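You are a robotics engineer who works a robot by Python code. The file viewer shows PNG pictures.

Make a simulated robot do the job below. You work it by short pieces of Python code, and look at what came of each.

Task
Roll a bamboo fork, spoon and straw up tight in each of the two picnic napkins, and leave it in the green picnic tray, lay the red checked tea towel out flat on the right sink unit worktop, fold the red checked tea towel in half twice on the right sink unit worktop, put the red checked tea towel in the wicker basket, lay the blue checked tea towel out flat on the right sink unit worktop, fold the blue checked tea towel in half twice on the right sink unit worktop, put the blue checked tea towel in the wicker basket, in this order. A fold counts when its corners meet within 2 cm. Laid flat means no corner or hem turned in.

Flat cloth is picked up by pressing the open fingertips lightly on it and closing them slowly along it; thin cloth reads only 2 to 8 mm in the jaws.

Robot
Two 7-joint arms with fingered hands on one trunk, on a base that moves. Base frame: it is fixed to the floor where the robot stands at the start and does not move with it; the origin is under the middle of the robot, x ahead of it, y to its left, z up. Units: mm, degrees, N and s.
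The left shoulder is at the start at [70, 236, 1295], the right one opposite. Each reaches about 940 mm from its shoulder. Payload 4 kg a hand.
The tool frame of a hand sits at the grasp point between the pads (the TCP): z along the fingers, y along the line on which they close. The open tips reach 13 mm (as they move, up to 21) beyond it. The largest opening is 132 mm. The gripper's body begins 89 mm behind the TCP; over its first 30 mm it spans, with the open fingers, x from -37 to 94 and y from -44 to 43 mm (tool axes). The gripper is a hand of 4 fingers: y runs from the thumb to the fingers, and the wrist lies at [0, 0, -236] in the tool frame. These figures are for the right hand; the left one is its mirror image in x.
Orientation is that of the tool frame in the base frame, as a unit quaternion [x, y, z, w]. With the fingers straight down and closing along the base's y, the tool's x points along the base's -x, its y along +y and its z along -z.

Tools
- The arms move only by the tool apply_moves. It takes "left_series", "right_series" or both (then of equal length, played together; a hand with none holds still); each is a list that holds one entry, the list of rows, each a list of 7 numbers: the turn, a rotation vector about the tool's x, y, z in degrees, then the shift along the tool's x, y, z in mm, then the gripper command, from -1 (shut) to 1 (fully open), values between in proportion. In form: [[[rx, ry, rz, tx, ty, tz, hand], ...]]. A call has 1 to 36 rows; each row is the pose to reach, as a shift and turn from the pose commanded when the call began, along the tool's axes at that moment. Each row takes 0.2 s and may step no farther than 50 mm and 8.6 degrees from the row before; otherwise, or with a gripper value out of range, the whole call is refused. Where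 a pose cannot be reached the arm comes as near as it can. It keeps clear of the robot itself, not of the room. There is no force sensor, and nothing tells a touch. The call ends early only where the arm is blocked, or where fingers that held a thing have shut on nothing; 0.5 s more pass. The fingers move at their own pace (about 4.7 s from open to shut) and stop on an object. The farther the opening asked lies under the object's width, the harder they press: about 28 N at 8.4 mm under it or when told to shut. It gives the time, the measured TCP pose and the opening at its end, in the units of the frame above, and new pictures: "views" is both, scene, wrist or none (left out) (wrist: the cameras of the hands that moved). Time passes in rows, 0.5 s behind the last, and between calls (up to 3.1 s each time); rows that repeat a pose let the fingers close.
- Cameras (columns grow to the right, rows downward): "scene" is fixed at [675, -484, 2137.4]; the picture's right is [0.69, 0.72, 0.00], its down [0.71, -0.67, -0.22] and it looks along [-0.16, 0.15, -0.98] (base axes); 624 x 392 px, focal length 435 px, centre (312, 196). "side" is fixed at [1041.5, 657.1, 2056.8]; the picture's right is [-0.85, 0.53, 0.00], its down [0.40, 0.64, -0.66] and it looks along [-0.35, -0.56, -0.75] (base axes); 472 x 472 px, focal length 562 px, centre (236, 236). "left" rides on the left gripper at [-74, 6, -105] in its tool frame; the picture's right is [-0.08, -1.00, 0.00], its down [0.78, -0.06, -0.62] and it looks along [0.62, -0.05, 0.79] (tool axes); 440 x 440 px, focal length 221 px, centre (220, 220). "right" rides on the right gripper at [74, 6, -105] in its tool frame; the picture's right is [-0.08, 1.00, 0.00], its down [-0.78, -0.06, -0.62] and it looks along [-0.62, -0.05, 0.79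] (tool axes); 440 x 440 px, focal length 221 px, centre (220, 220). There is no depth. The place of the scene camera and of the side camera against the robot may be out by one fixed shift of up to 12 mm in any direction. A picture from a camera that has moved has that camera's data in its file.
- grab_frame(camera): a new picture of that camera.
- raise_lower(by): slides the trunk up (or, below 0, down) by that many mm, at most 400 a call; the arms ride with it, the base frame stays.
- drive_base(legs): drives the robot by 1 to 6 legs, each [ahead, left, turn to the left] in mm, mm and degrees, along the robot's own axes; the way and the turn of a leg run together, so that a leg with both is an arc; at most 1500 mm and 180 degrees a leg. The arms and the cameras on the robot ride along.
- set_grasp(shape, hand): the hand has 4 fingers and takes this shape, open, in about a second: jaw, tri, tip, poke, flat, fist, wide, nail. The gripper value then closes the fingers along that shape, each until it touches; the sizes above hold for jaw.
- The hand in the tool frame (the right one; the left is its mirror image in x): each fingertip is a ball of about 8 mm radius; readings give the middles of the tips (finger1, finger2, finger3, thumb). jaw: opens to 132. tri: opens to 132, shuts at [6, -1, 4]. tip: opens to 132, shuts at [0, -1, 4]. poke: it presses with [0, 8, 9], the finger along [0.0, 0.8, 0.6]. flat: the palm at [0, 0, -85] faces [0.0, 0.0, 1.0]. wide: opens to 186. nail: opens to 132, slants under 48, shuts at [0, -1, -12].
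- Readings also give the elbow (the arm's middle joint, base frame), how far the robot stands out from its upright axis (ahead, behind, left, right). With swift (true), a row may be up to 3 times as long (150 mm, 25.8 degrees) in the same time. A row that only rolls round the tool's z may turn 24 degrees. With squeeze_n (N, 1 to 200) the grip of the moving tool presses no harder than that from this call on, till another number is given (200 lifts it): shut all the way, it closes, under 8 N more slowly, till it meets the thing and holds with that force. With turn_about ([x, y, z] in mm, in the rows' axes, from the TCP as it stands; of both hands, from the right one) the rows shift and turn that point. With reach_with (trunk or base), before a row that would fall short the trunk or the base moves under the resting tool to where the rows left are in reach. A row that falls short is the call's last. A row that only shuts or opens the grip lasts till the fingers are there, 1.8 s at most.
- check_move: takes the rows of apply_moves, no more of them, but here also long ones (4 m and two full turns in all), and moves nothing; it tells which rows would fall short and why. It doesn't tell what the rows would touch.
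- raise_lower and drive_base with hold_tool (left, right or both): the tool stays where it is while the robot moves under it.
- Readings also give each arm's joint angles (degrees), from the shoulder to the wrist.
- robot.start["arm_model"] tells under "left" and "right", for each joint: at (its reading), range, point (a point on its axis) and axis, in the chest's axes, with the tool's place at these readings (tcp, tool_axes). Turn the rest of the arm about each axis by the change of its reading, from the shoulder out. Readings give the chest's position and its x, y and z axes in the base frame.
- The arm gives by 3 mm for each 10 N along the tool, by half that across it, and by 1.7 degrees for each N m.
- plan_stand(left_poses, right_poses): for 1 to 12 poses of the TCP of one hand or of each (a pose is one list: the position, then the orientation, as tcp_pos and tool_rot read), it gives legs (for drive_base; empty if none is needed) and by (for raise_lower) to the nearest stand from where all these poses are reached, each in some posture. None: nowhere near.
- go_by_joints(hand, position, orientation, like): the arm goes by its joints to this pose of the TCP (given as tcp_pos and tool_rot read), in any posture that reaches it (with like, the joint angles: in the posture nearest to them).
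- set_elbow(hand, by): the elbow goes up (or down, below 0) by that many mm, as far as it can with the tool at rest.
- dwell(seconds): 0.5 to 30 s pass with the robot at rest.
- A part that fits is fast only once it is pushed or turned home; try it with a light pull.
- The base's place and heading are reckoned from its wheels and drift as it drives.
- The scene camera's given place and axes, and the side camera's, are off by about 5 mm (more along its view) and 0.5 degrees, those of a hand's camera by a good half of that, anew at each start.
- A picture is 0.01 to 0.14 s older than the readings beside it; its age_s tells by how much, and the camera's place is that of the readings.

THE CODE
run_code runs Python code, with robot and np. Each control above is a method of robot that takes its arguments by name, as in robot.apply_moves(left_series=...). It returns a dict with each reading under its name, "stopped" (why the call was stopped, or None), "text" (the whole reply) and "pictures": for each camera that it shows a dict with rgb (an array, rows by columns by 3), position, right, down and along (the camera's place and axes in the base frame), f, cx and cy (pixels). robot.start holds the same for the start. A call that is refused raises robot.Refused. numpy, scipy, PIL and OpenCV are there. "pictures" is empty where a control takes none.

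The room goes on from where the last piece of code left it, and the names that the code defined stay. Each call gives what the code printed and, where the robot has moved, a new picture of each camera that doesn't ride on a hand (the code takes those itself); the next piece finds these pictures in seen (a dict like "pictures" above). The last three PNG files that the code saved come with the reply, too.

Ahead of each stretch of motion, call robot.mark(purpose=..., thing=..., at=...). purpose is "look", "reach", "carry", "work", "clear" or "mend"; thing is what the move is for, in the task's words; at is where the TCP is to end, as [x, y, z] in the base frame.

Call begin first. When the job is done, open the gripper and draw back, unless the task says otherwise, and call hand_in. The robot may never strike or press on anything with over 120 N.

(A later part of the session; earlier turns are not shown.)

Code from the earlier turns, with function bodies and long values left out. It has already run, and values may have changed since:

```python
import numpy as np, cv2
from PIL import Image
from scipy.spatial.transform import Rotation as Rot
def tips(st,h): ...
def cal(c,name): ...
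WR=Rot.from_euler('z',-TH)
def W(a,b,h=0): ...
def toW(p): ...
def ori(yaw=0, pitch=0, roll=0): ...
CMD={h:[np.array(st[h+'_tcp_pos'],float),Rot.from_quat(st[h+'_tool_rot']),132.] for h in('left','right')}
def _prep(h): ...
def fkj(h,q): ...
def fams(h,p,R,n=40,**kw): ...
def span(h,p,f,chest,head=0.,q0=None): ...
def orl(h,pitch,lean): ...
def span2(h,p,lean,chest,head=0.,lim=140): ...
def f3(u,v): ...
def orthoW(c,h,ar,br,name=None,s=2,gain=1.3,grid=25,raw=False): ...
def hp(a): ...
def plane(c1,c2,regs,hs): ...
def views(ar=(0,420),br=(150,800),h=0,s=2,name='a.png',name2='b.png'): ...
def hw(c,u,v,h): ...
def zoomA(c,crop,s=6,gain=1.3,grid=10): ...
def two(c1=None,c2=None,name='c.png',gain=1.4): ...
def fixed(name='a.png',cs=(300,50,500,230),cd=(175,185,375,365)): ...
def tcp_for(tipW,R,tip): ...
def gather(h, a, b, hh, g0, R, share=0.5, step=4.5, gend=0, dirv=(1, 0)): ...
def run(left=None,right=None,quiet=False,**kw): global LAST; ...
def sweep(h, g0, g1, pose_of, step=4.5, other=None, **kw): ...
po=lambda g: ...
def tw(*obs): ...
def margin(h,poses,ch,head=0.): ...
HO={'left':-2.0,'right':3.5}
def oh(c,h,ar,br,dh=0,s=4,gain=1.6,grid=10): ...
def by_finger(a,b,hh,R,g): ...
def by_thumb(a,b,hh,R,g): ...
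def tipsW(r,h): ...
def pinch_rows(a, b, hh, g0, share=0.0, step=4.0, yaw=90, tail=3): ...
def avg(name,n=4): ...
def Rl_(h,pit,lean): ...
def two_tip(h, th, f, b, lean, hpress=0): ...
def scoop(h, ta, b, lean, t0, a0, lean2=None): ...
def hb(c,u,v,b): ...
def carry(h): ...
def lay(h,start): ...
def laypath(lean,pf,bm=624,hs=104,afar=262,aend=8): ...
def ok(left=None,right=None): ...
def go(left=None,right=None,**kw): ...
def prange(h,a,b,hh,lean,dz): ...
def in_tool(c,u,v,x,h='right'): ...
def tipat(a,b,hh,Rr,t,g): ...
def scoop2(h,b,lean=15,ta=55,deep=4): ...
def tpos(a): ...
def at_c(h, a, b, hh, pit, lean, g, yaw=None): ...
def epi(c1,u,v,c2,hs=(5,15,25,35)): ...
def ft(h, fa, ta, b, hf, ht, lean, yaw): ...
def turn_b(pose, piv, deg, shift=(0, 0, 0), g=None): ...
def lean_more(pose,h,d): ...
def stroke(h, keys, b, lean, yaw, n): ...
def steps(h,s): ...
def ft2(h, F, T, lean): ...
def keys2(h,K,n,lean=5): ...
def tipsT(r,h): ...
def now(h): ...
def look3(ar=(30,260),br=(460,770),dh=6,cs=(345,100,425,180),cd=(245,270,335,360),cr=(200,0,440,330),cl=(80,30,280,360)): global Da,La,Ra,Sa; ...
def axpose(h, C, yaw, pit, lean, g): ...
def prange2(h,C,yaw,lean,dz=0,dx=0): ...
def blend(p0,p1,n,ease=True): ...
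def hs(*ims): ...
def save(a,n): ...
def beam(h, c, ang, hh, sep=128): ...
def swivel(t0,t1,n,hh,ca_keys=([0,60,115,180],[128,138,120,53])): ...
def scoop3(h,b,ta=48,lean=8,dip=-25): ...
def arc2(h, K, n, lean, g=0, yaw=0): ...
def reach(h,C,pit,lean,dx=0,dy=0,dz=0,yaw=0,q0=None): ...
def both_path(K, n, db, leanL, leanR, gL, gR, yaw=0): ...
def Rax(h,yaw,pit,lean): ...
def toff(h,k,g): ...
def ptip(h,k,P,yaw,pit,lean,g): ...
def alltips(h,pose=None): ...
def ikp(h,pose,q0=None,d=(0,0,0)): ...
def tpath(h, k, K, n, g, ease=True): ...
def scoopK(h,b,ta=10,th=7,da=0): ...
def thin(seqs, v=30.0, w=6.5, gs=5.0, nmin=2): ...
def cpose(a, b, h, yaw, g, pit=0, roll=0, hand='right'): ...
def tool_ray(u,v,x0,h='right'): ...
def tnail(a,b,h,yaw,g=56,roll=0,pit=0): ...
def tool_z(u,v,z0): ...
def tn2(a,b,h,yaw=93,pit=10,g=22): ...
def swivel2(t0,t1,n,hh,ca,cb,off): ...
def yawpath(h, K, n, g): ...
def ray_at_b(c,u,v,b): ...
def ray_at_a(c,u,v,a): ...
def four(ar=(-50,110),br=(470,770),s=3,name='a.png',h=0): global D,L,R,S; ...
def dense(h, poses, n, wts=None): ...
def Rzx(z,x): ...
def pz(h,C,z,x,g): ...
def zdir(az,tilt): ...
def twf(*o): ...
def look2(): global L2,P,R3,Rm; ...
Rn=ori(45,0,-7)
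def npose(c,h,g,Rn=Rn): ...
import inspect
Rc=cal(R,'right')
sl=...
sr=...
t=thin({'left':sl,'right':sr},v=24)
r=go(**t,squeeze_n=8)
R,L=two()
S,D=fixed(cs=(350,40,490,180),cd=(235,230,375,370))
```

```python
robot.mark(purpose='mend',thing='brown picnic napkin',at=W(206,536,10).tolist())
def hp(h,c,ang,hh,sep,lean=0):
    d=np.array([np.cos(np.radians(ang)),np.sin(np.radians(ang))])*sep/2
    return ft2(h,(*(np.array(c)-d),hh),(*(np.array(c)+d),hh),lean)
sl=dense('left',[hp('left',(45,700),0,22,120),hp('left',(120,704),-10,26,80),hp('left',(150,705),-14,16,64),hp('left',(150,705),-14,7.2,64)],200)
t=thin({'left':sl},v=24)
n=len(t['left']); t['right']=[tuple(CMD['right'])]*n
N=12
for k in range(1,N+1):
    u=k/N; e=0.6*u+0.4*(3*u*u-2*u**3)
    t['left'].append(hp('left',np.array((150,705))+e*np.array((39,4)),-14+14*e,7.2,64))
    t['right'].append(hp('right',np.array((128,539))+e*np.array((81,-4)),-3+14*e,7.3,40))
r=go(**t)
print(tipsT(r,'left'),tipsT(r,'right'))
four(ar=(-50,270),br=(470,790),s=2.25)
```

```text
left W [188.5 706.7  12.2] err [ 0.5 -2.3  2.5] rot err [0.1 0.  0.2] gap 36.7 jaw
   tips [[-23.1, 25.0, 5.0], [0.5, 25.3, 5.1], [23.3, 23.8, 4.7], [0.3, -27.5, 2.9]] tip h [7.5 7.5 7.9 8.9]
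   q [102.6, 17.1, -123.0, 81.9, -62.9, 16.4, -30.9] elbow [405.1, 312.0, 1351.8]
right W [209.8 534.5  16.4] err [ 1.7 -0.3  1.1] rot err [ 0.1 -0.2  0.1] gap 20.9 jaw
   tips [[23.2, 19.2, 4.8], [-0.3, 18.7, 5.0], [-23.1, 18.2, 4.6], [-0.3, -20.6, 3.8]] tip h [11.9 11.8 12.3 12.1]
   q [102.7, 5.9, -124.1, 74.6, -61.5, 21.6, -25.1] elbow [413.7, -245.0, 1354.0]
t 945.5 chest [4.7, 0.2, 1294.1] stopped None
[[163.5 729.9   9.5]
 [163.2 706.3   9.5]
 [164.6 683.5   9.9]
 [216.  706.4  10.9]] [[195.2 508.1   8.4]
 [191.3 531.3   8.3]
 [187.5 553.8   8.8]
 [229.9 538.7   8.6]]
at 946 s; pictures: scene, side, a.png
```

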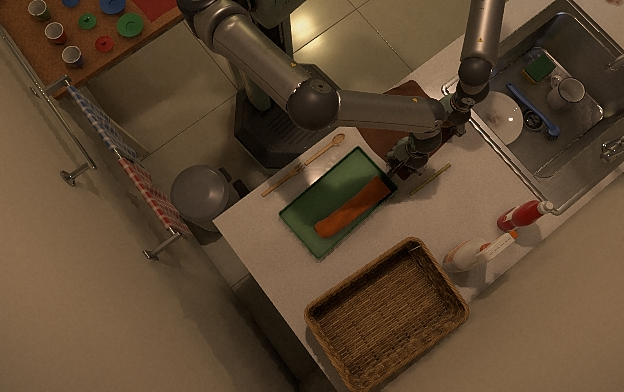

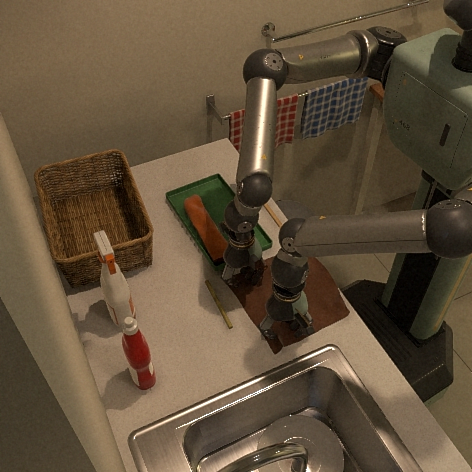

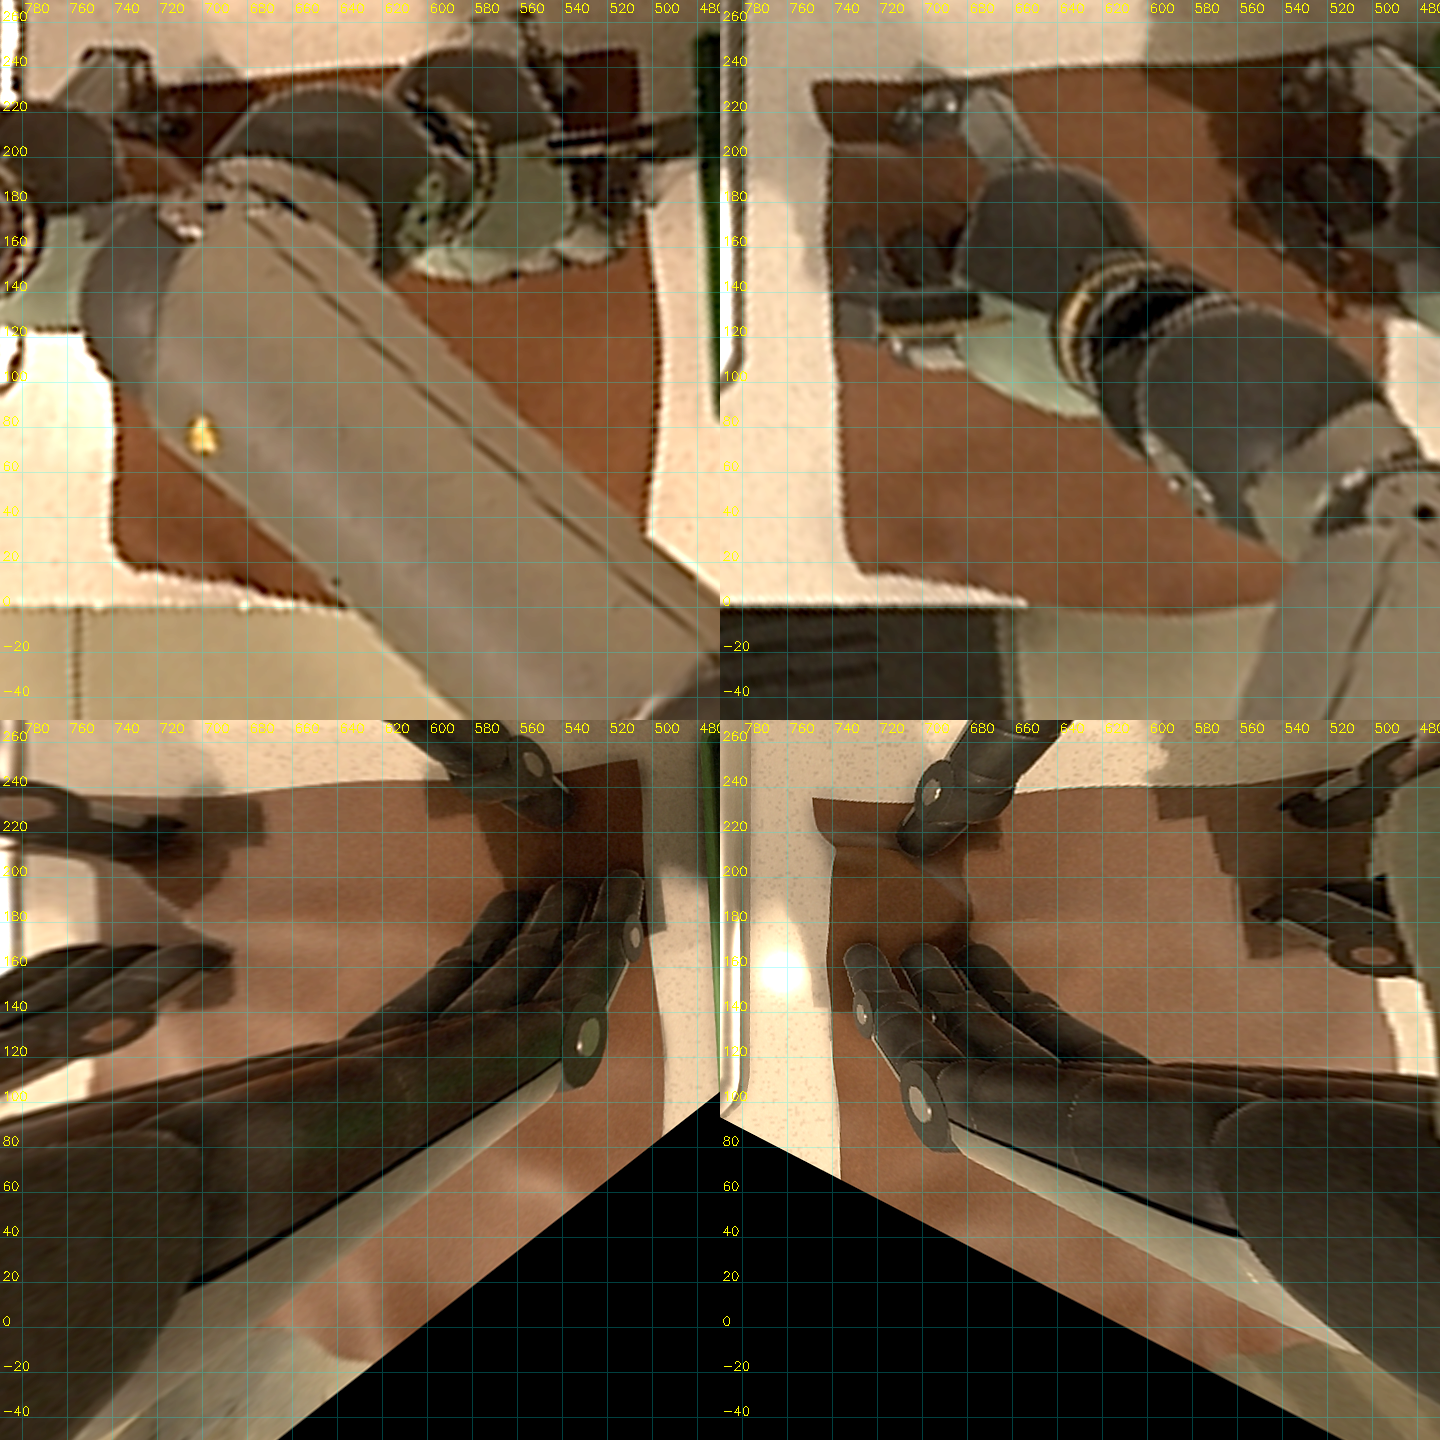

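```python
print(Rn.as_quat(), ori(90,0,-6).as_quat())
robot.mark(purpose='reach',thing='bamboo spoon',at=W(32,385,60).tolist())
sl=dense('left',[hp('left',(190,708),0,30,64),axpose('left',(130,760,75),0,0,6,40),axpose('left',(60,795,90),0,0,8,40)],200)
sr=dense('right',[hp('right',(207,536),10,32,40),axpose('right',(140,490,80),4,0,2,30),npose((32,385),75,40,ori(90,0,-6))],200)
r=go(**thin({'left':sl,'right':sr},v=34))
four(ar=(-50,270),br=(470,790),s=2.25)
Image.fromarray(np.vstack([orthoW(S,0,(-20,120),(130,490),s=3.5,gain=1.3,grid=20),orthoW(D,0,(-20,120),(130,490),s=3.5,gain=1.3,grid=20),oh(R,'right',(-20,120),(130,490),s=3.5,grid=20,gain=1.2)])).save('b.png')
```

```text
[-0.33523614  0.94015414  0.05515872  0.0261618 ] [-0.66983106  0.74066679  0.03510436  0.0388167 ]
left W [ 58.4 793.5  92.8] err [-0.6 -2.1  0.3] rot err [ 0.1 -0.2  0. ] gap 41.4 jaw
   tips [[-23.2, 28.6, 4.7], [0.7, 28.8, 5.3], [22.9, 27.7, 5.4], [0.8, -30.0, 2.0]] tip h [85.  87.6 90.5 91. ]
   q [117.6, 49.2, -122.4, 117.8, -65.2, 14.3, -29.1] elbow [297.0, 481.1, 1393.9]
right W [ 29.9 384.4  74.6] err [-1.1 -0.6 -0.4] rot err [-0.1  0.1 -0.2] gap 38.5 jaw
   tips [[23.6, 27.7, 4.9], [0.2, 28.3, 6.0], [-22.4, 27.8, 5.0], [-0.1, -28.6, 4.7]] tip h [67.3 68.6 72.  69.9]
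   q [115.0, 46.5, -119.9, 132.5, -64.4, 5.2, -1.5] elbow [310.9, -469.1, 1390.0]
t 948.4 chest [3.9, -0.0, 1294.3] stopped None
at 948 s; pictures: scene, side, a.png, b.png
```

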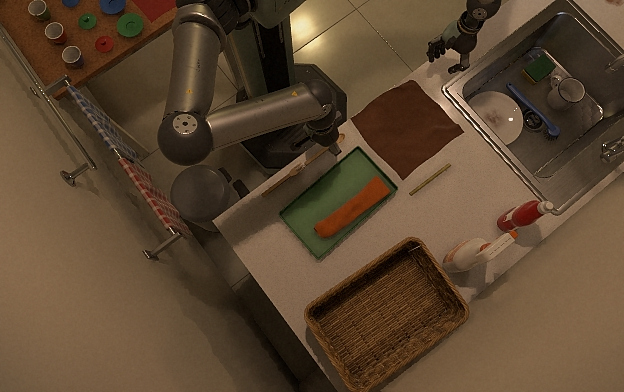

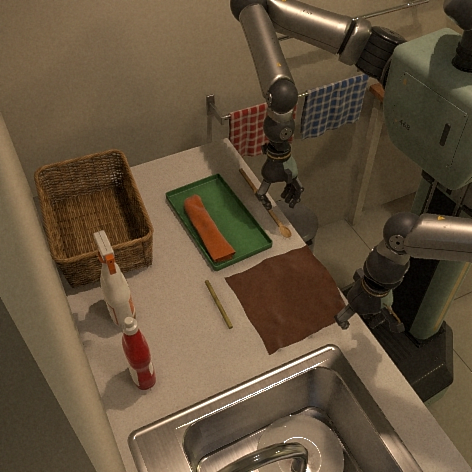

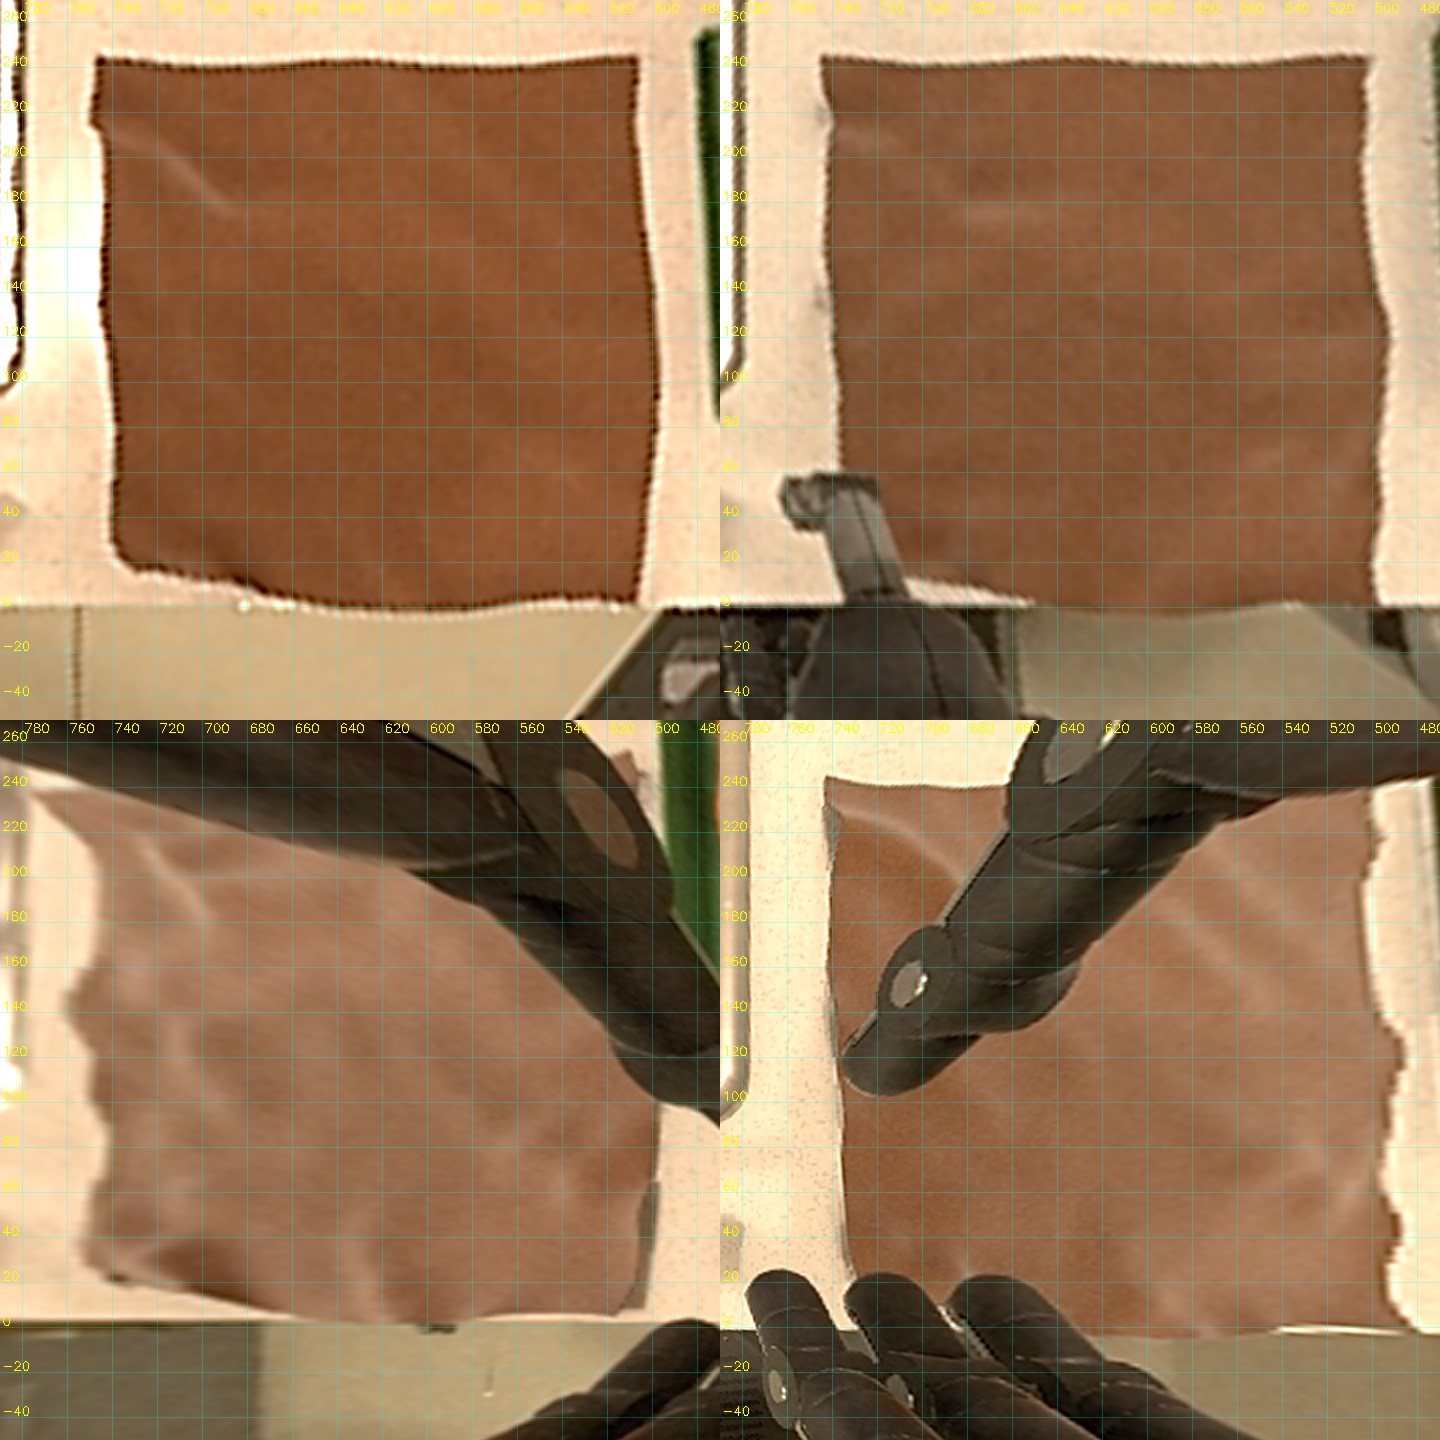

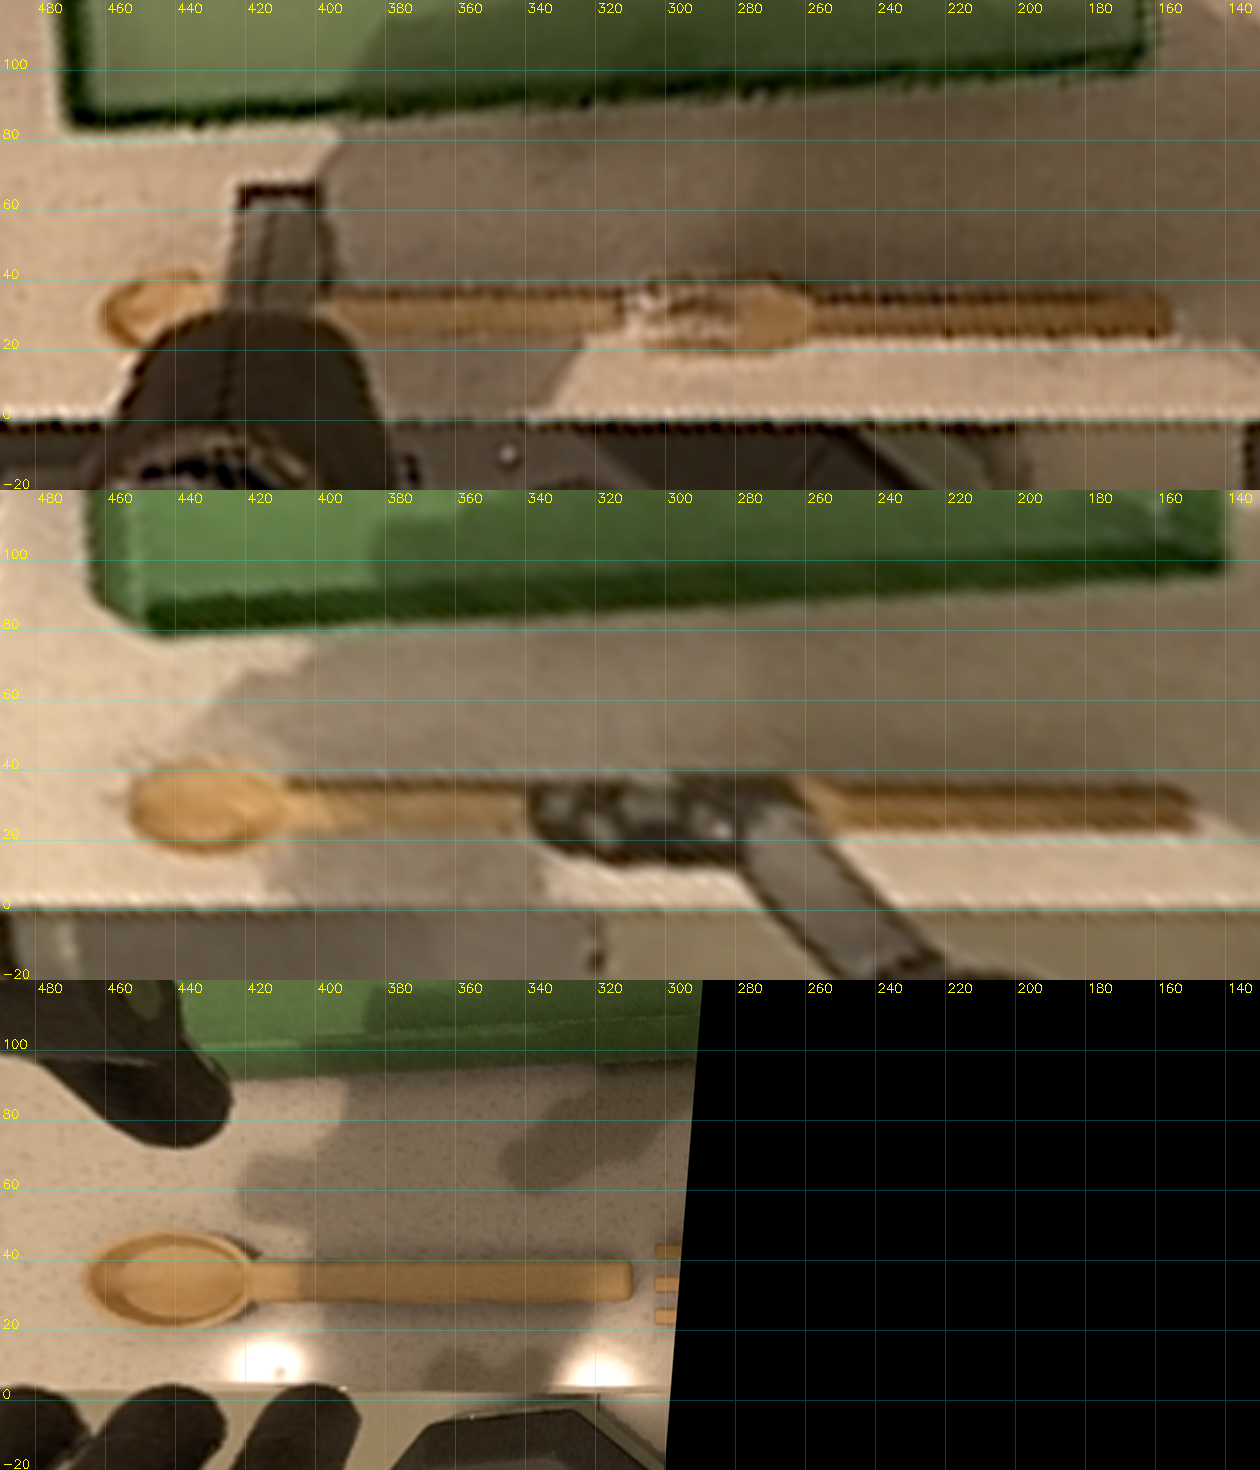

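```python
r=robot.set_grasp(shape='nail',hand='right'); CMD['right'][2]=132.
Rn=ori(90,0,-6)
s=dense('right',[npose((33,390),50,30,Rn),npose((33,392),22,20,Rn)],200)
r=go(**thin({'right':s},v=20,gs=5.6),squeeze_n=5)
R=avg('right',3)
Image.fromarray(np.hstack([zoomA(R,(0,0,440,440),2,1.4,20),np.vstack([oh(R,'right',(-20,90),(310,480),s=4,grid=10,gain=1.3),oh(R,'right',(-20,90),(310,480),dh=3,s=4,grid=10,gain=1.3)])])).save('c.png')
print(toW(tips(r,'right')).round(1))
```

```text
right W [ 32.2 391.5  21.7] err [ 0.2 -0.5 -0.3] rot err [-0.1  0.  -0.1] gap 19.8 nail
   tips [[23.1, 102.0, -12.1], [0.4, 18.1, -11.2], [-23.0, 100.4, -9.8], [0.2, -19.9, -14.1]] tip h [31.6 32.8 34.1 35.7]
   q [108.0, 43.6, -123.0, 128.9, -60.1, -2.0, -3.6] elbow [332.0, -456.0, 1361.0]
t 956.7 chest [4.2, 0.1, 1293.8] stopped None
[[-69.7 367.   31.6]
 [ 14.2 389.9  32.8]
 [-68.2 413.1  34.1]
 [ 52.2 389.9  35.7]]
at 957 s; pictures: scene, side, c.png
```

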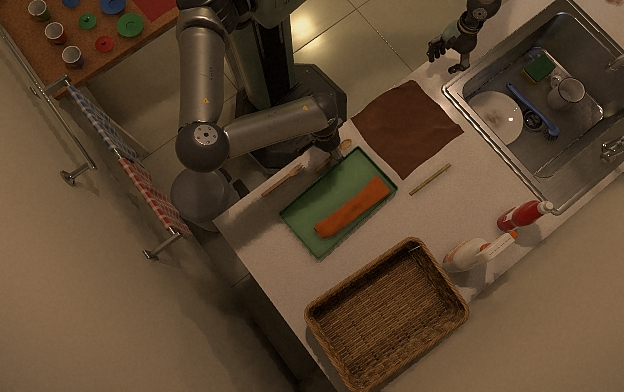

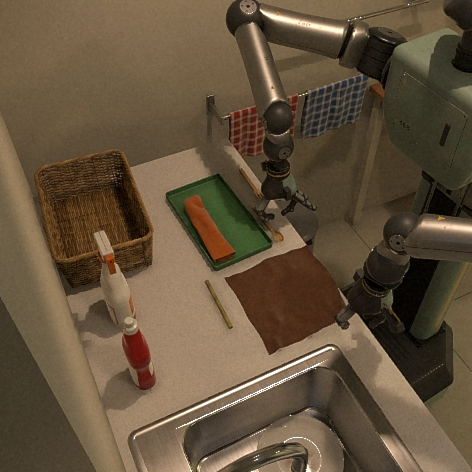

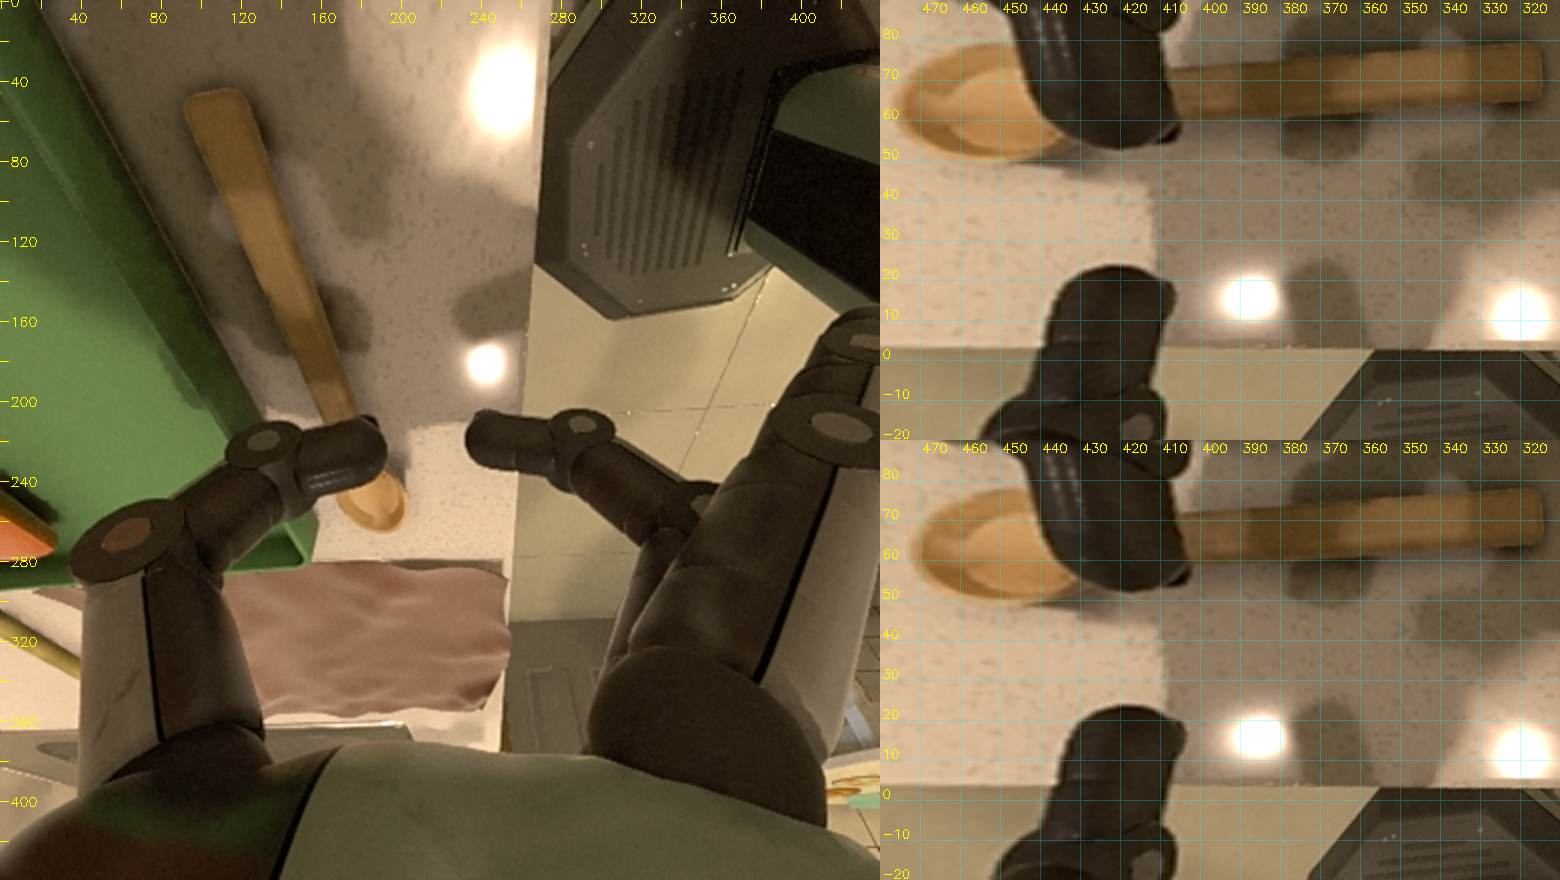

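```python
robot.mark(purpose='mend',thing='bamboo spoon',at=W(-5,396,18).tolist())
s=dense('right',[npose((30,394),44,28,Rn),npose((28,396),46,62,Rn),npose((28,396),30,62,Rn)],200,wts=[4,7,3])
r=go(**thin({'right':s},v=12,gs=5.0),squeeze_n=8)
R=avg('right',3)
Image.fromarray(np.hstack([zoomA(R,(0,0,440,440),2,1.4,20),np.vstack([oh(R,'right',(-20,110),(310,480),s=3.4,grid=10,gain=1.3),oh(R,'right',(-20,110),(310,480),dh=3,s=3.4,grid=10,gain=1.3)])])).save('c.png')
print(toW(tips(r,'right')).round(1))
```

```text
right W [ 27.3 395.6  29.1] err [ 0.3 -0.4 -0.9] rot err [-0.1  0.  -0.1] gap 61.6 nail
   tips [[22.6, 103.1, -13.7], [0.1, 39.3, -1.7], [-22.5, 102.8, -12.3], [0.1, -41.6, -3.6]] tip h [40.6 30.9 43.9 32.6]
   q [109.3, 43.0, -122.8, 130.2, -60.3, -1.1, -1.7] elbow [332.0, -453.1, 1367.1]
t 961.1 chest [4.4, 0.1, 1293.1] stopped None
Traceback (most recent call last):
  File "code349", line 5, in <module>
    Image.fromarray(np.hstack([zoomA(R,(0,0,440,440),2,1.4,20),np.vstack([oh(R,'right',(-20,110),(310,480),s=3.4,grid=10,gain=1.3),oh(R,'right',(-20,110),(310,480),dh=3,s=3.4,grid=10,gain=1.3)])])).save('c.png')
                    ~~~~~~~~~^^^^^^^^^^^^^^^^^^^^^^^^^^^^^^^^^^^^^^^^^^^^^^^^^^^^^^^^^^^^^^^^^^^^^^^^^^^^^^^^^^^^^^^^^^^^^^^^^^^^^^^^^^^^^^^^^^^^^^^^^^^^^^^^^^^^^^^^^^^^^^^^^^^^^^^^^^^^^^^^^^^^^^^
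ValueError: all the input array dimensions except for the concatenation axis must match exactly, but along dimension 0, the array at index 0 has size 880 and the array at index 1 has size 884
at 961 s; pictures: scene, side
```

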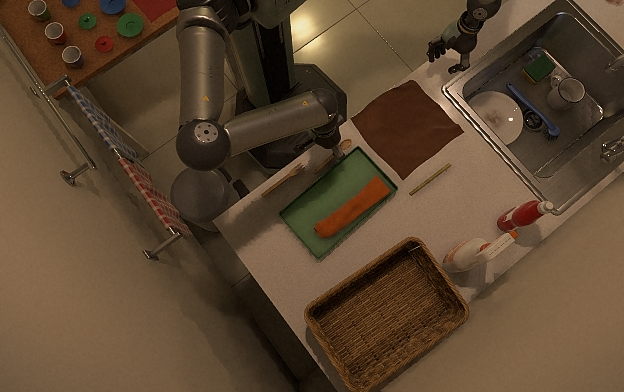

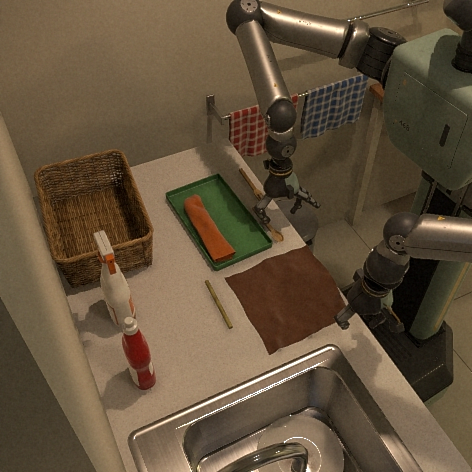

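```python
def hcat(*ims):
    H=max(i.shape[0] for i in ims); return np.hstack([np.pad(i,((0,H-i.shape[0]),(0,0),(0,0))) for i in ims])
def vcat(*ims):
    Wd=max(i.shape[1] for i in ims); return np.vstack([np.pad(i,((0,0),(0,Wd-i.shape[1]),(0,0))) for i in ims])
def handview(h,ar,br,dh=2,s=4,name='c.png',gain=1.4):
    c=avg(h,3); Image.fromarray(hcat(zoomA(c,(0,0,440,440),2,gain,20),oh(c,h,ar,br,dh=dh,s=s,grid=10,gain=gain))).save(name); return c
R=handview('right',(-20,110),(310,480))
print(toW(tips(r,'right')).round(1))
```

```text
[[-75.7 371.4  40.6]
 [-12.  395.2  30.9]
 [-75.5 416.4  43.9]
 [ 68.9 395.3  32.6]]
at 961 s; pictures: c.png
```

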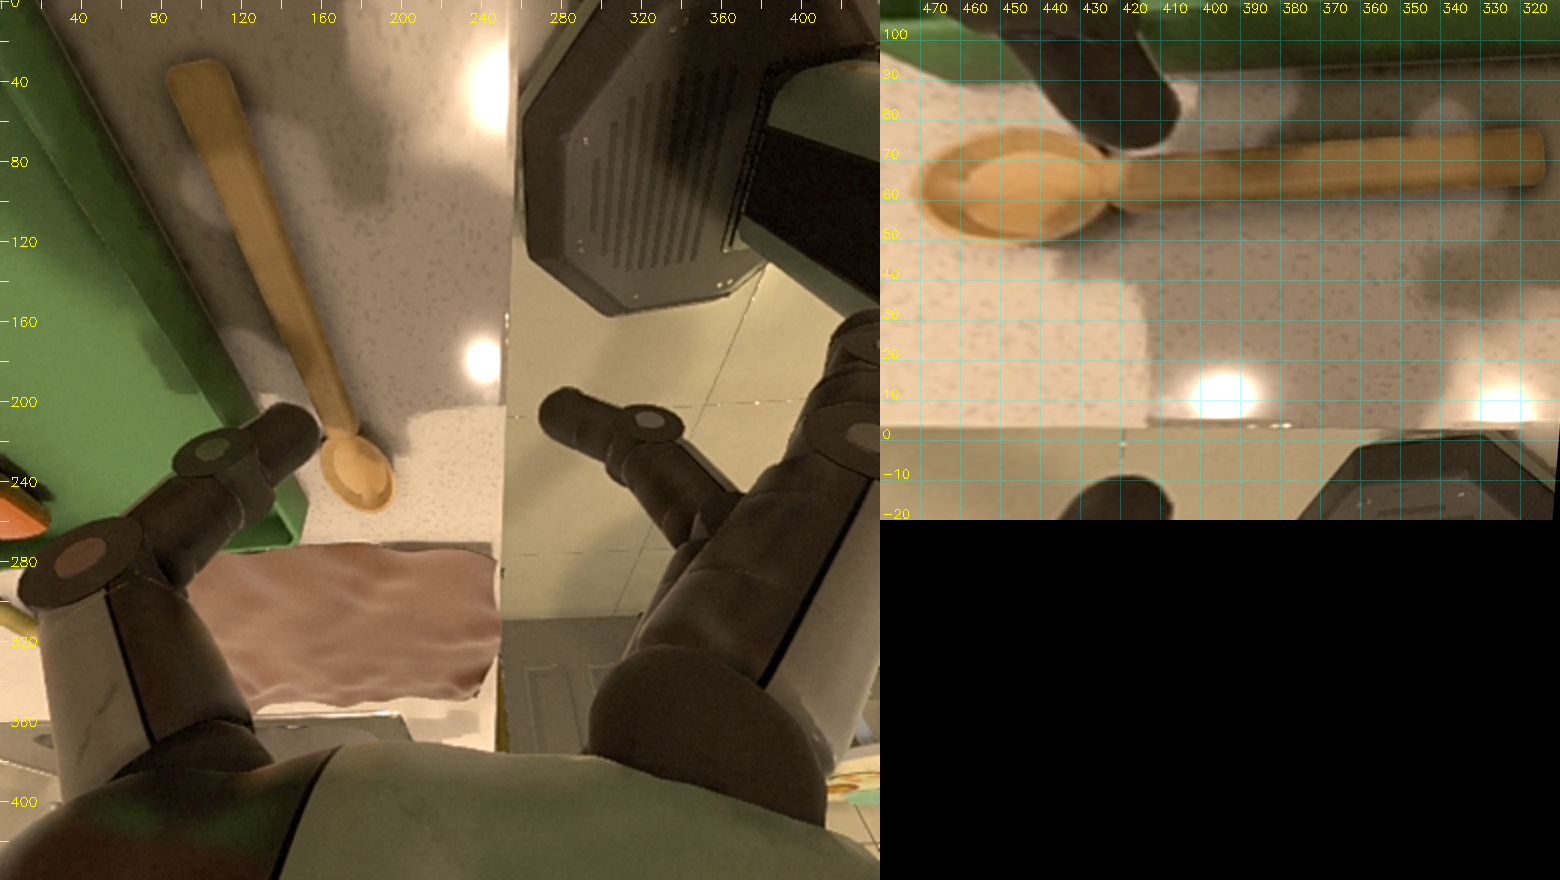

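```python
def thp(T,pit,g,h='right',tz=-3.0):
    Rr=WR*Rot.from_euler('y',pit,degrees=True)*WR.inv()*Rn
    return (W(T[0],T[1],T[2]+HO[h])-Rr.apply([0,-g/2-10.6,tz]),Rr,float(g))
s=dense('right',[thp((66,395,20),-11,68),thp((66,395,10.3),-12,68)],5)
s+=[thp((66-33*e,395,10.3),-12,68) for e in (0.08,0.25,0.48,0.72,0.9,1.0)]
s+=[thp((33,395,18),-12,68),thp((45,394,36),-8,62),npose((28,393),52,56,Rn)]
r=go(right=s)
R=handview('right',(-20,110),(290,480))
```

```text
right W [ 27.3 392.3  52.1] err [ 0.3 -0.7  0.1] rot err [-0.1  0.1 -0.2] gap 62.7 nail
   tips [[22.6, 103.1, -13.7], [0.0, 36.7, -2.3], [-24.0, 101.2, -12.2], [-0.3, -39.0, -2.3]] tip h [63.5 54.4 66.8 54.4]
   q [108.9, 45.6, -117.2, 131.5, -65.4, 1.2, -1.5] elbow [322.9, -464.1, 1366.0]
t 964.5 chest [4.1, 0.4, 1293.8] stopped None
at 965 s; pictures: scene, side, c.png
```

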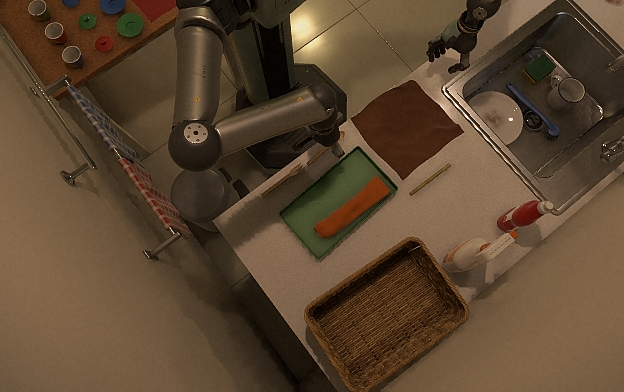

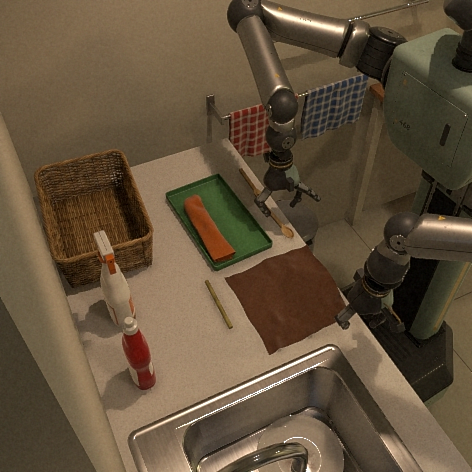

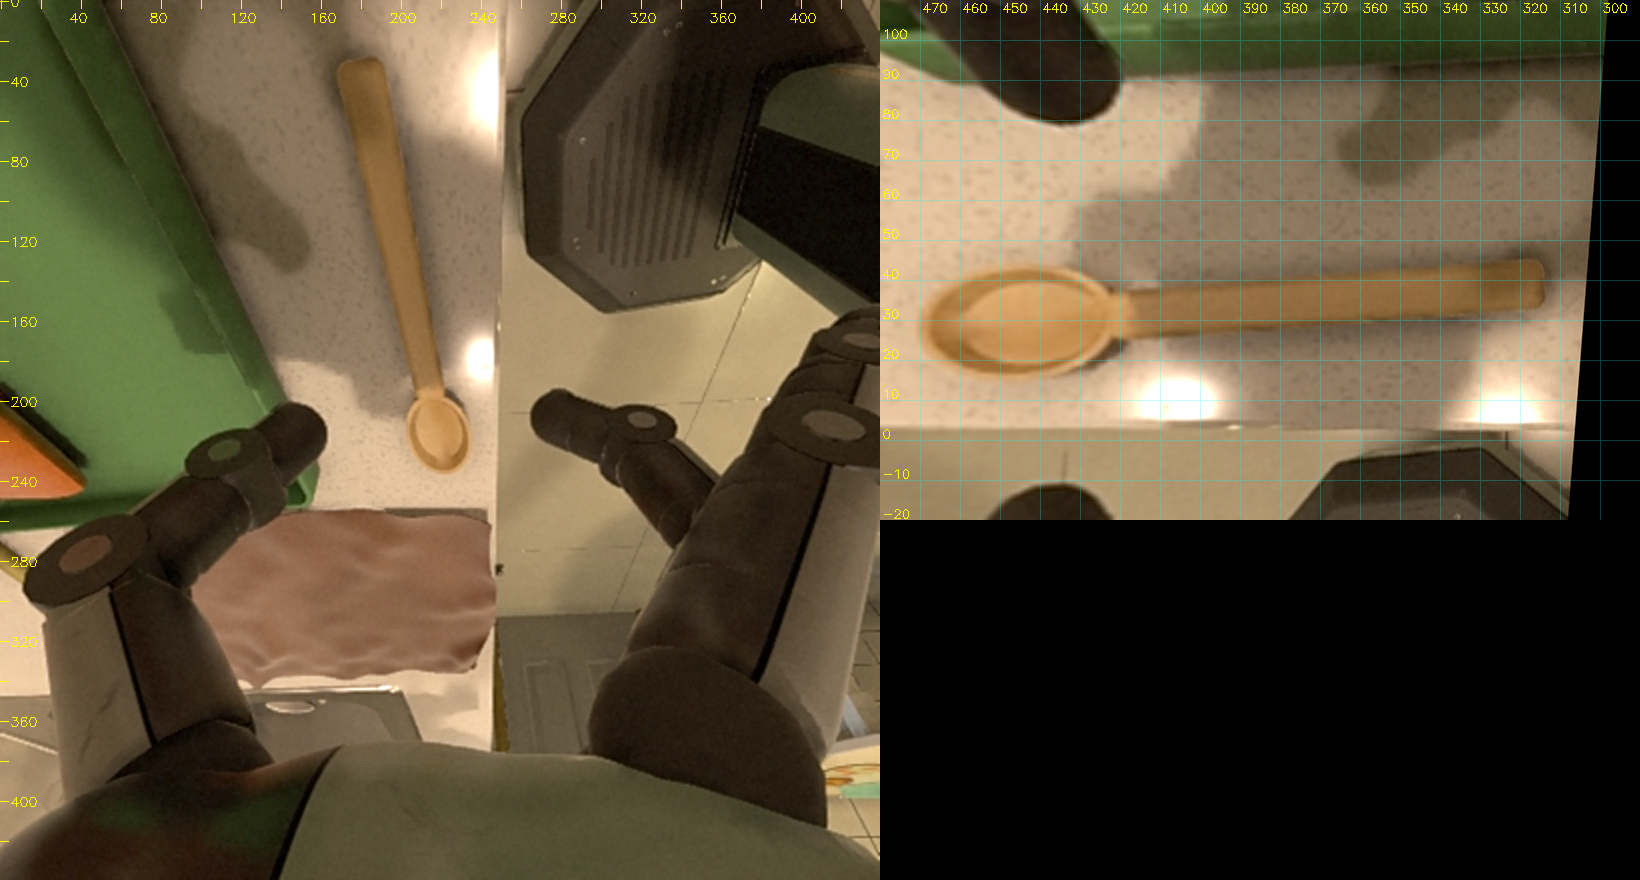

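```python
robot.mark(purpose='reach',thing='bamboo spoon',at=W(32,394,2.3).tolist())
Rn=ori(93.5,0,-6)
s=[npose((30,394),52,44,Rn),npose((32,394),52,32,Rn),npose((32,394),52,20,Rn),npose((32,394),52,20,Rn)]
r=go(right=s)
print(r['right_finger_gap'])
if r['right_finger_gap']<24:
    s=[npose((32,394),h,20,Rn) for h in (44,30,17,8,3.5,2.3)]
    r=go(right=s)
    R=handview('right',(-20,110),(290,480))
print(toW(tips(r,'right')).round(1))
```

```text
right W [ 31.8 393.4  51.6] err [ 0.8 -0.6 -0.4] rot err [0.  0.1 0. ] gap 20.0 nail
   tips [[22.7, 101.8, -12.5], [0.3, 17.8, -11.6], [-23.0, 101.6, -10.0], [-0.4, -20.2, -11.7]] tip h [61.1 63.  63.2 63.4]
   q [109.6, 44.9, -118.2, 130.7, -64.7, 1.4, -5.0] elbow [324.9, -461.1, 1369.0]
t 966.8 chest [4.2, 0.3, 1293.9] stopped None
20.0
right W [ 31.  393.1   2.2] err [-0.  -0.9 -0.1] rot err [0.  0.1 0. ] gap 20.0 nail
   tips [[23.7, 103.0, -12.8], [0.3, 17.8, -11.6], [-23.0, 101.6, -10.0], [-0.4, -20.2, -11.7]] tip h [11.9 13.6 13.8 14. ]
   q [102.7, 43.7, -120.6, 127.5, -61.3, -5.4, -8.1] elbow [337.2, -456.0, 1338.0]
t 968.1 chest [4.3, 0.3, 1293.9] stopped None
[[-70.4 362.   11.9]
 [ 13.2 390.5  13.6]
 [-71.8 408.8  13.8]
 [ 51.1 393.5  14. ]]
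at 968 s; pictures: scene, side, c.png
```

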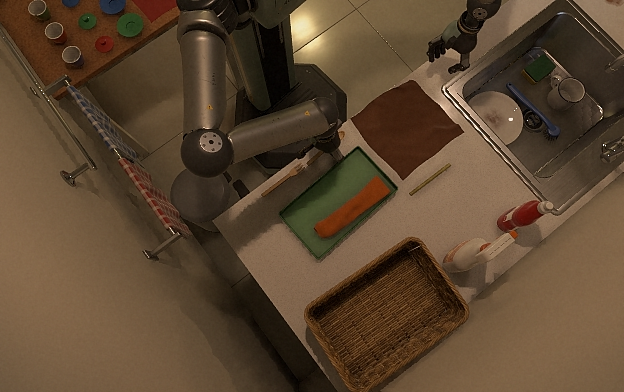

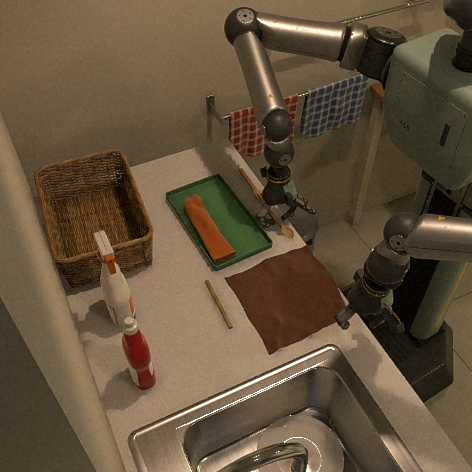

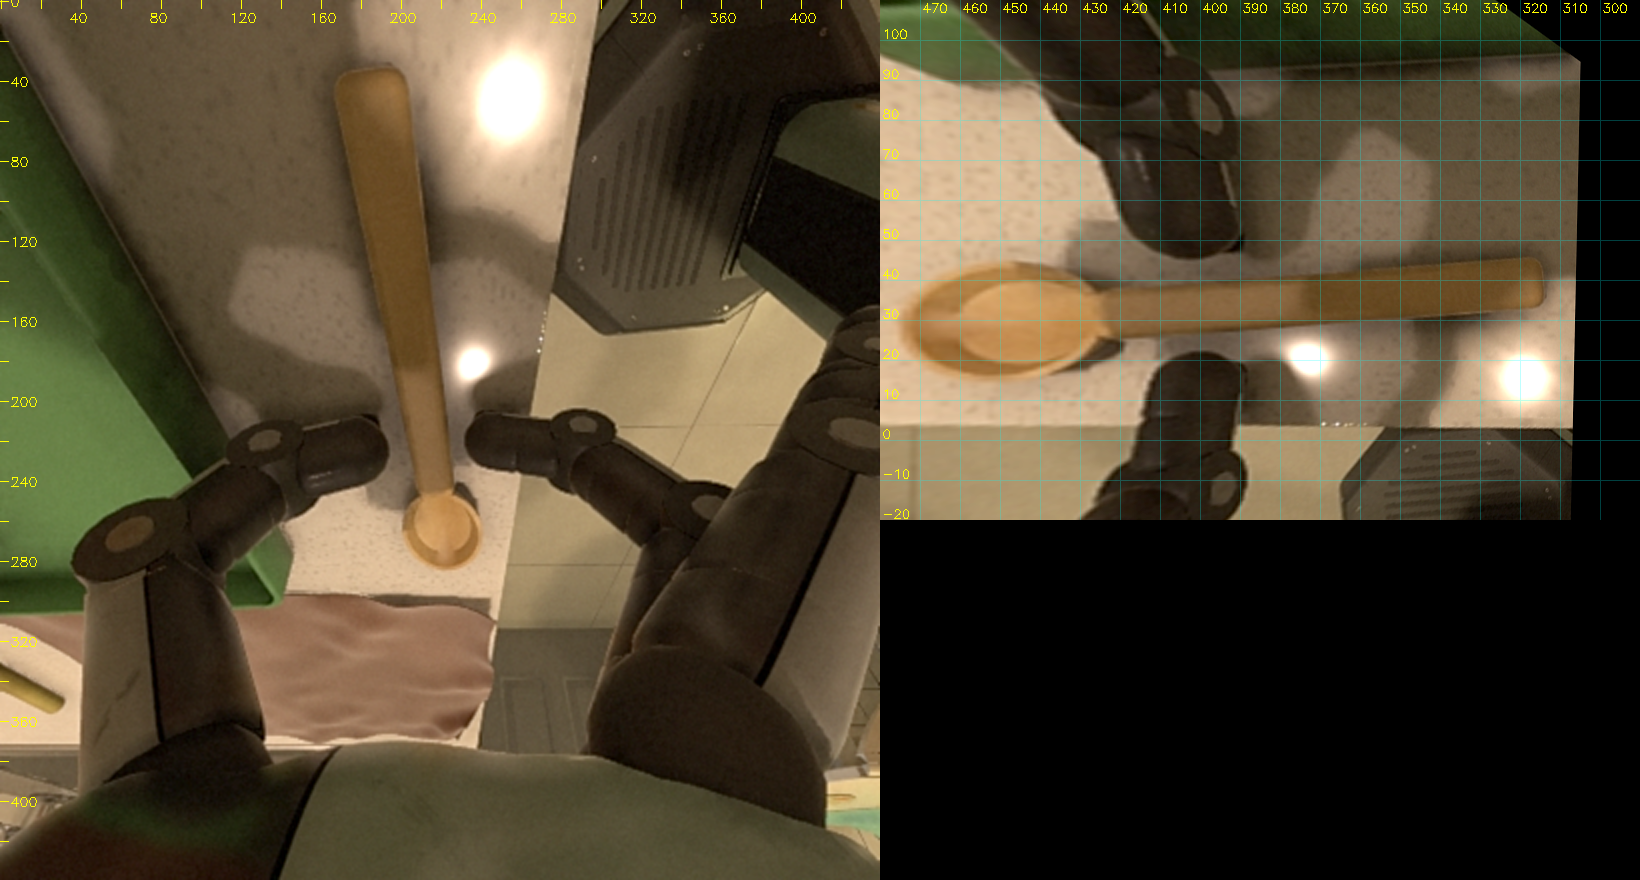

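```python
s=[npose((32,394),2.3,0,Rn)]*2+[npose((32,394),h,0,Rn) for h in (8,16,24,32)]
r=go(right=s,squeeze_n=5)
R=handview('right',(-20,110),(290,480),dh=30)
print(toW(tips(r,'right')).round(1))
```

```text
right W [ 31.5 393.1  31.6] err [ 0.5 -0.8 -0.4] rot err [0.  0.1 0. ] gap 6.6 nail
   tips [[23.4, 91.0, -2.1], [-0.5, 9.9, -10.0], [-23.2, 91.9, -2.6], [-0.2, -14.4, -12.7]] tip h [30.7 41.5 36.  44.3]
   q [107.3, 44.4, -119.5, 129.7, -63.2, -1.2, -6.0] elbow [330.0, -459.0, 1357.9]
t 970.6 chest [4.2, 0.3, 1292.8] stopped None
[[-57.9 364.2  30.7]
 [ 21.6 392.   41.5]
 [-61.7 410.4  36. ]
 [ 45.8 392.9  44.3]]
at 971 s; pictures: scene, side, c.png
```

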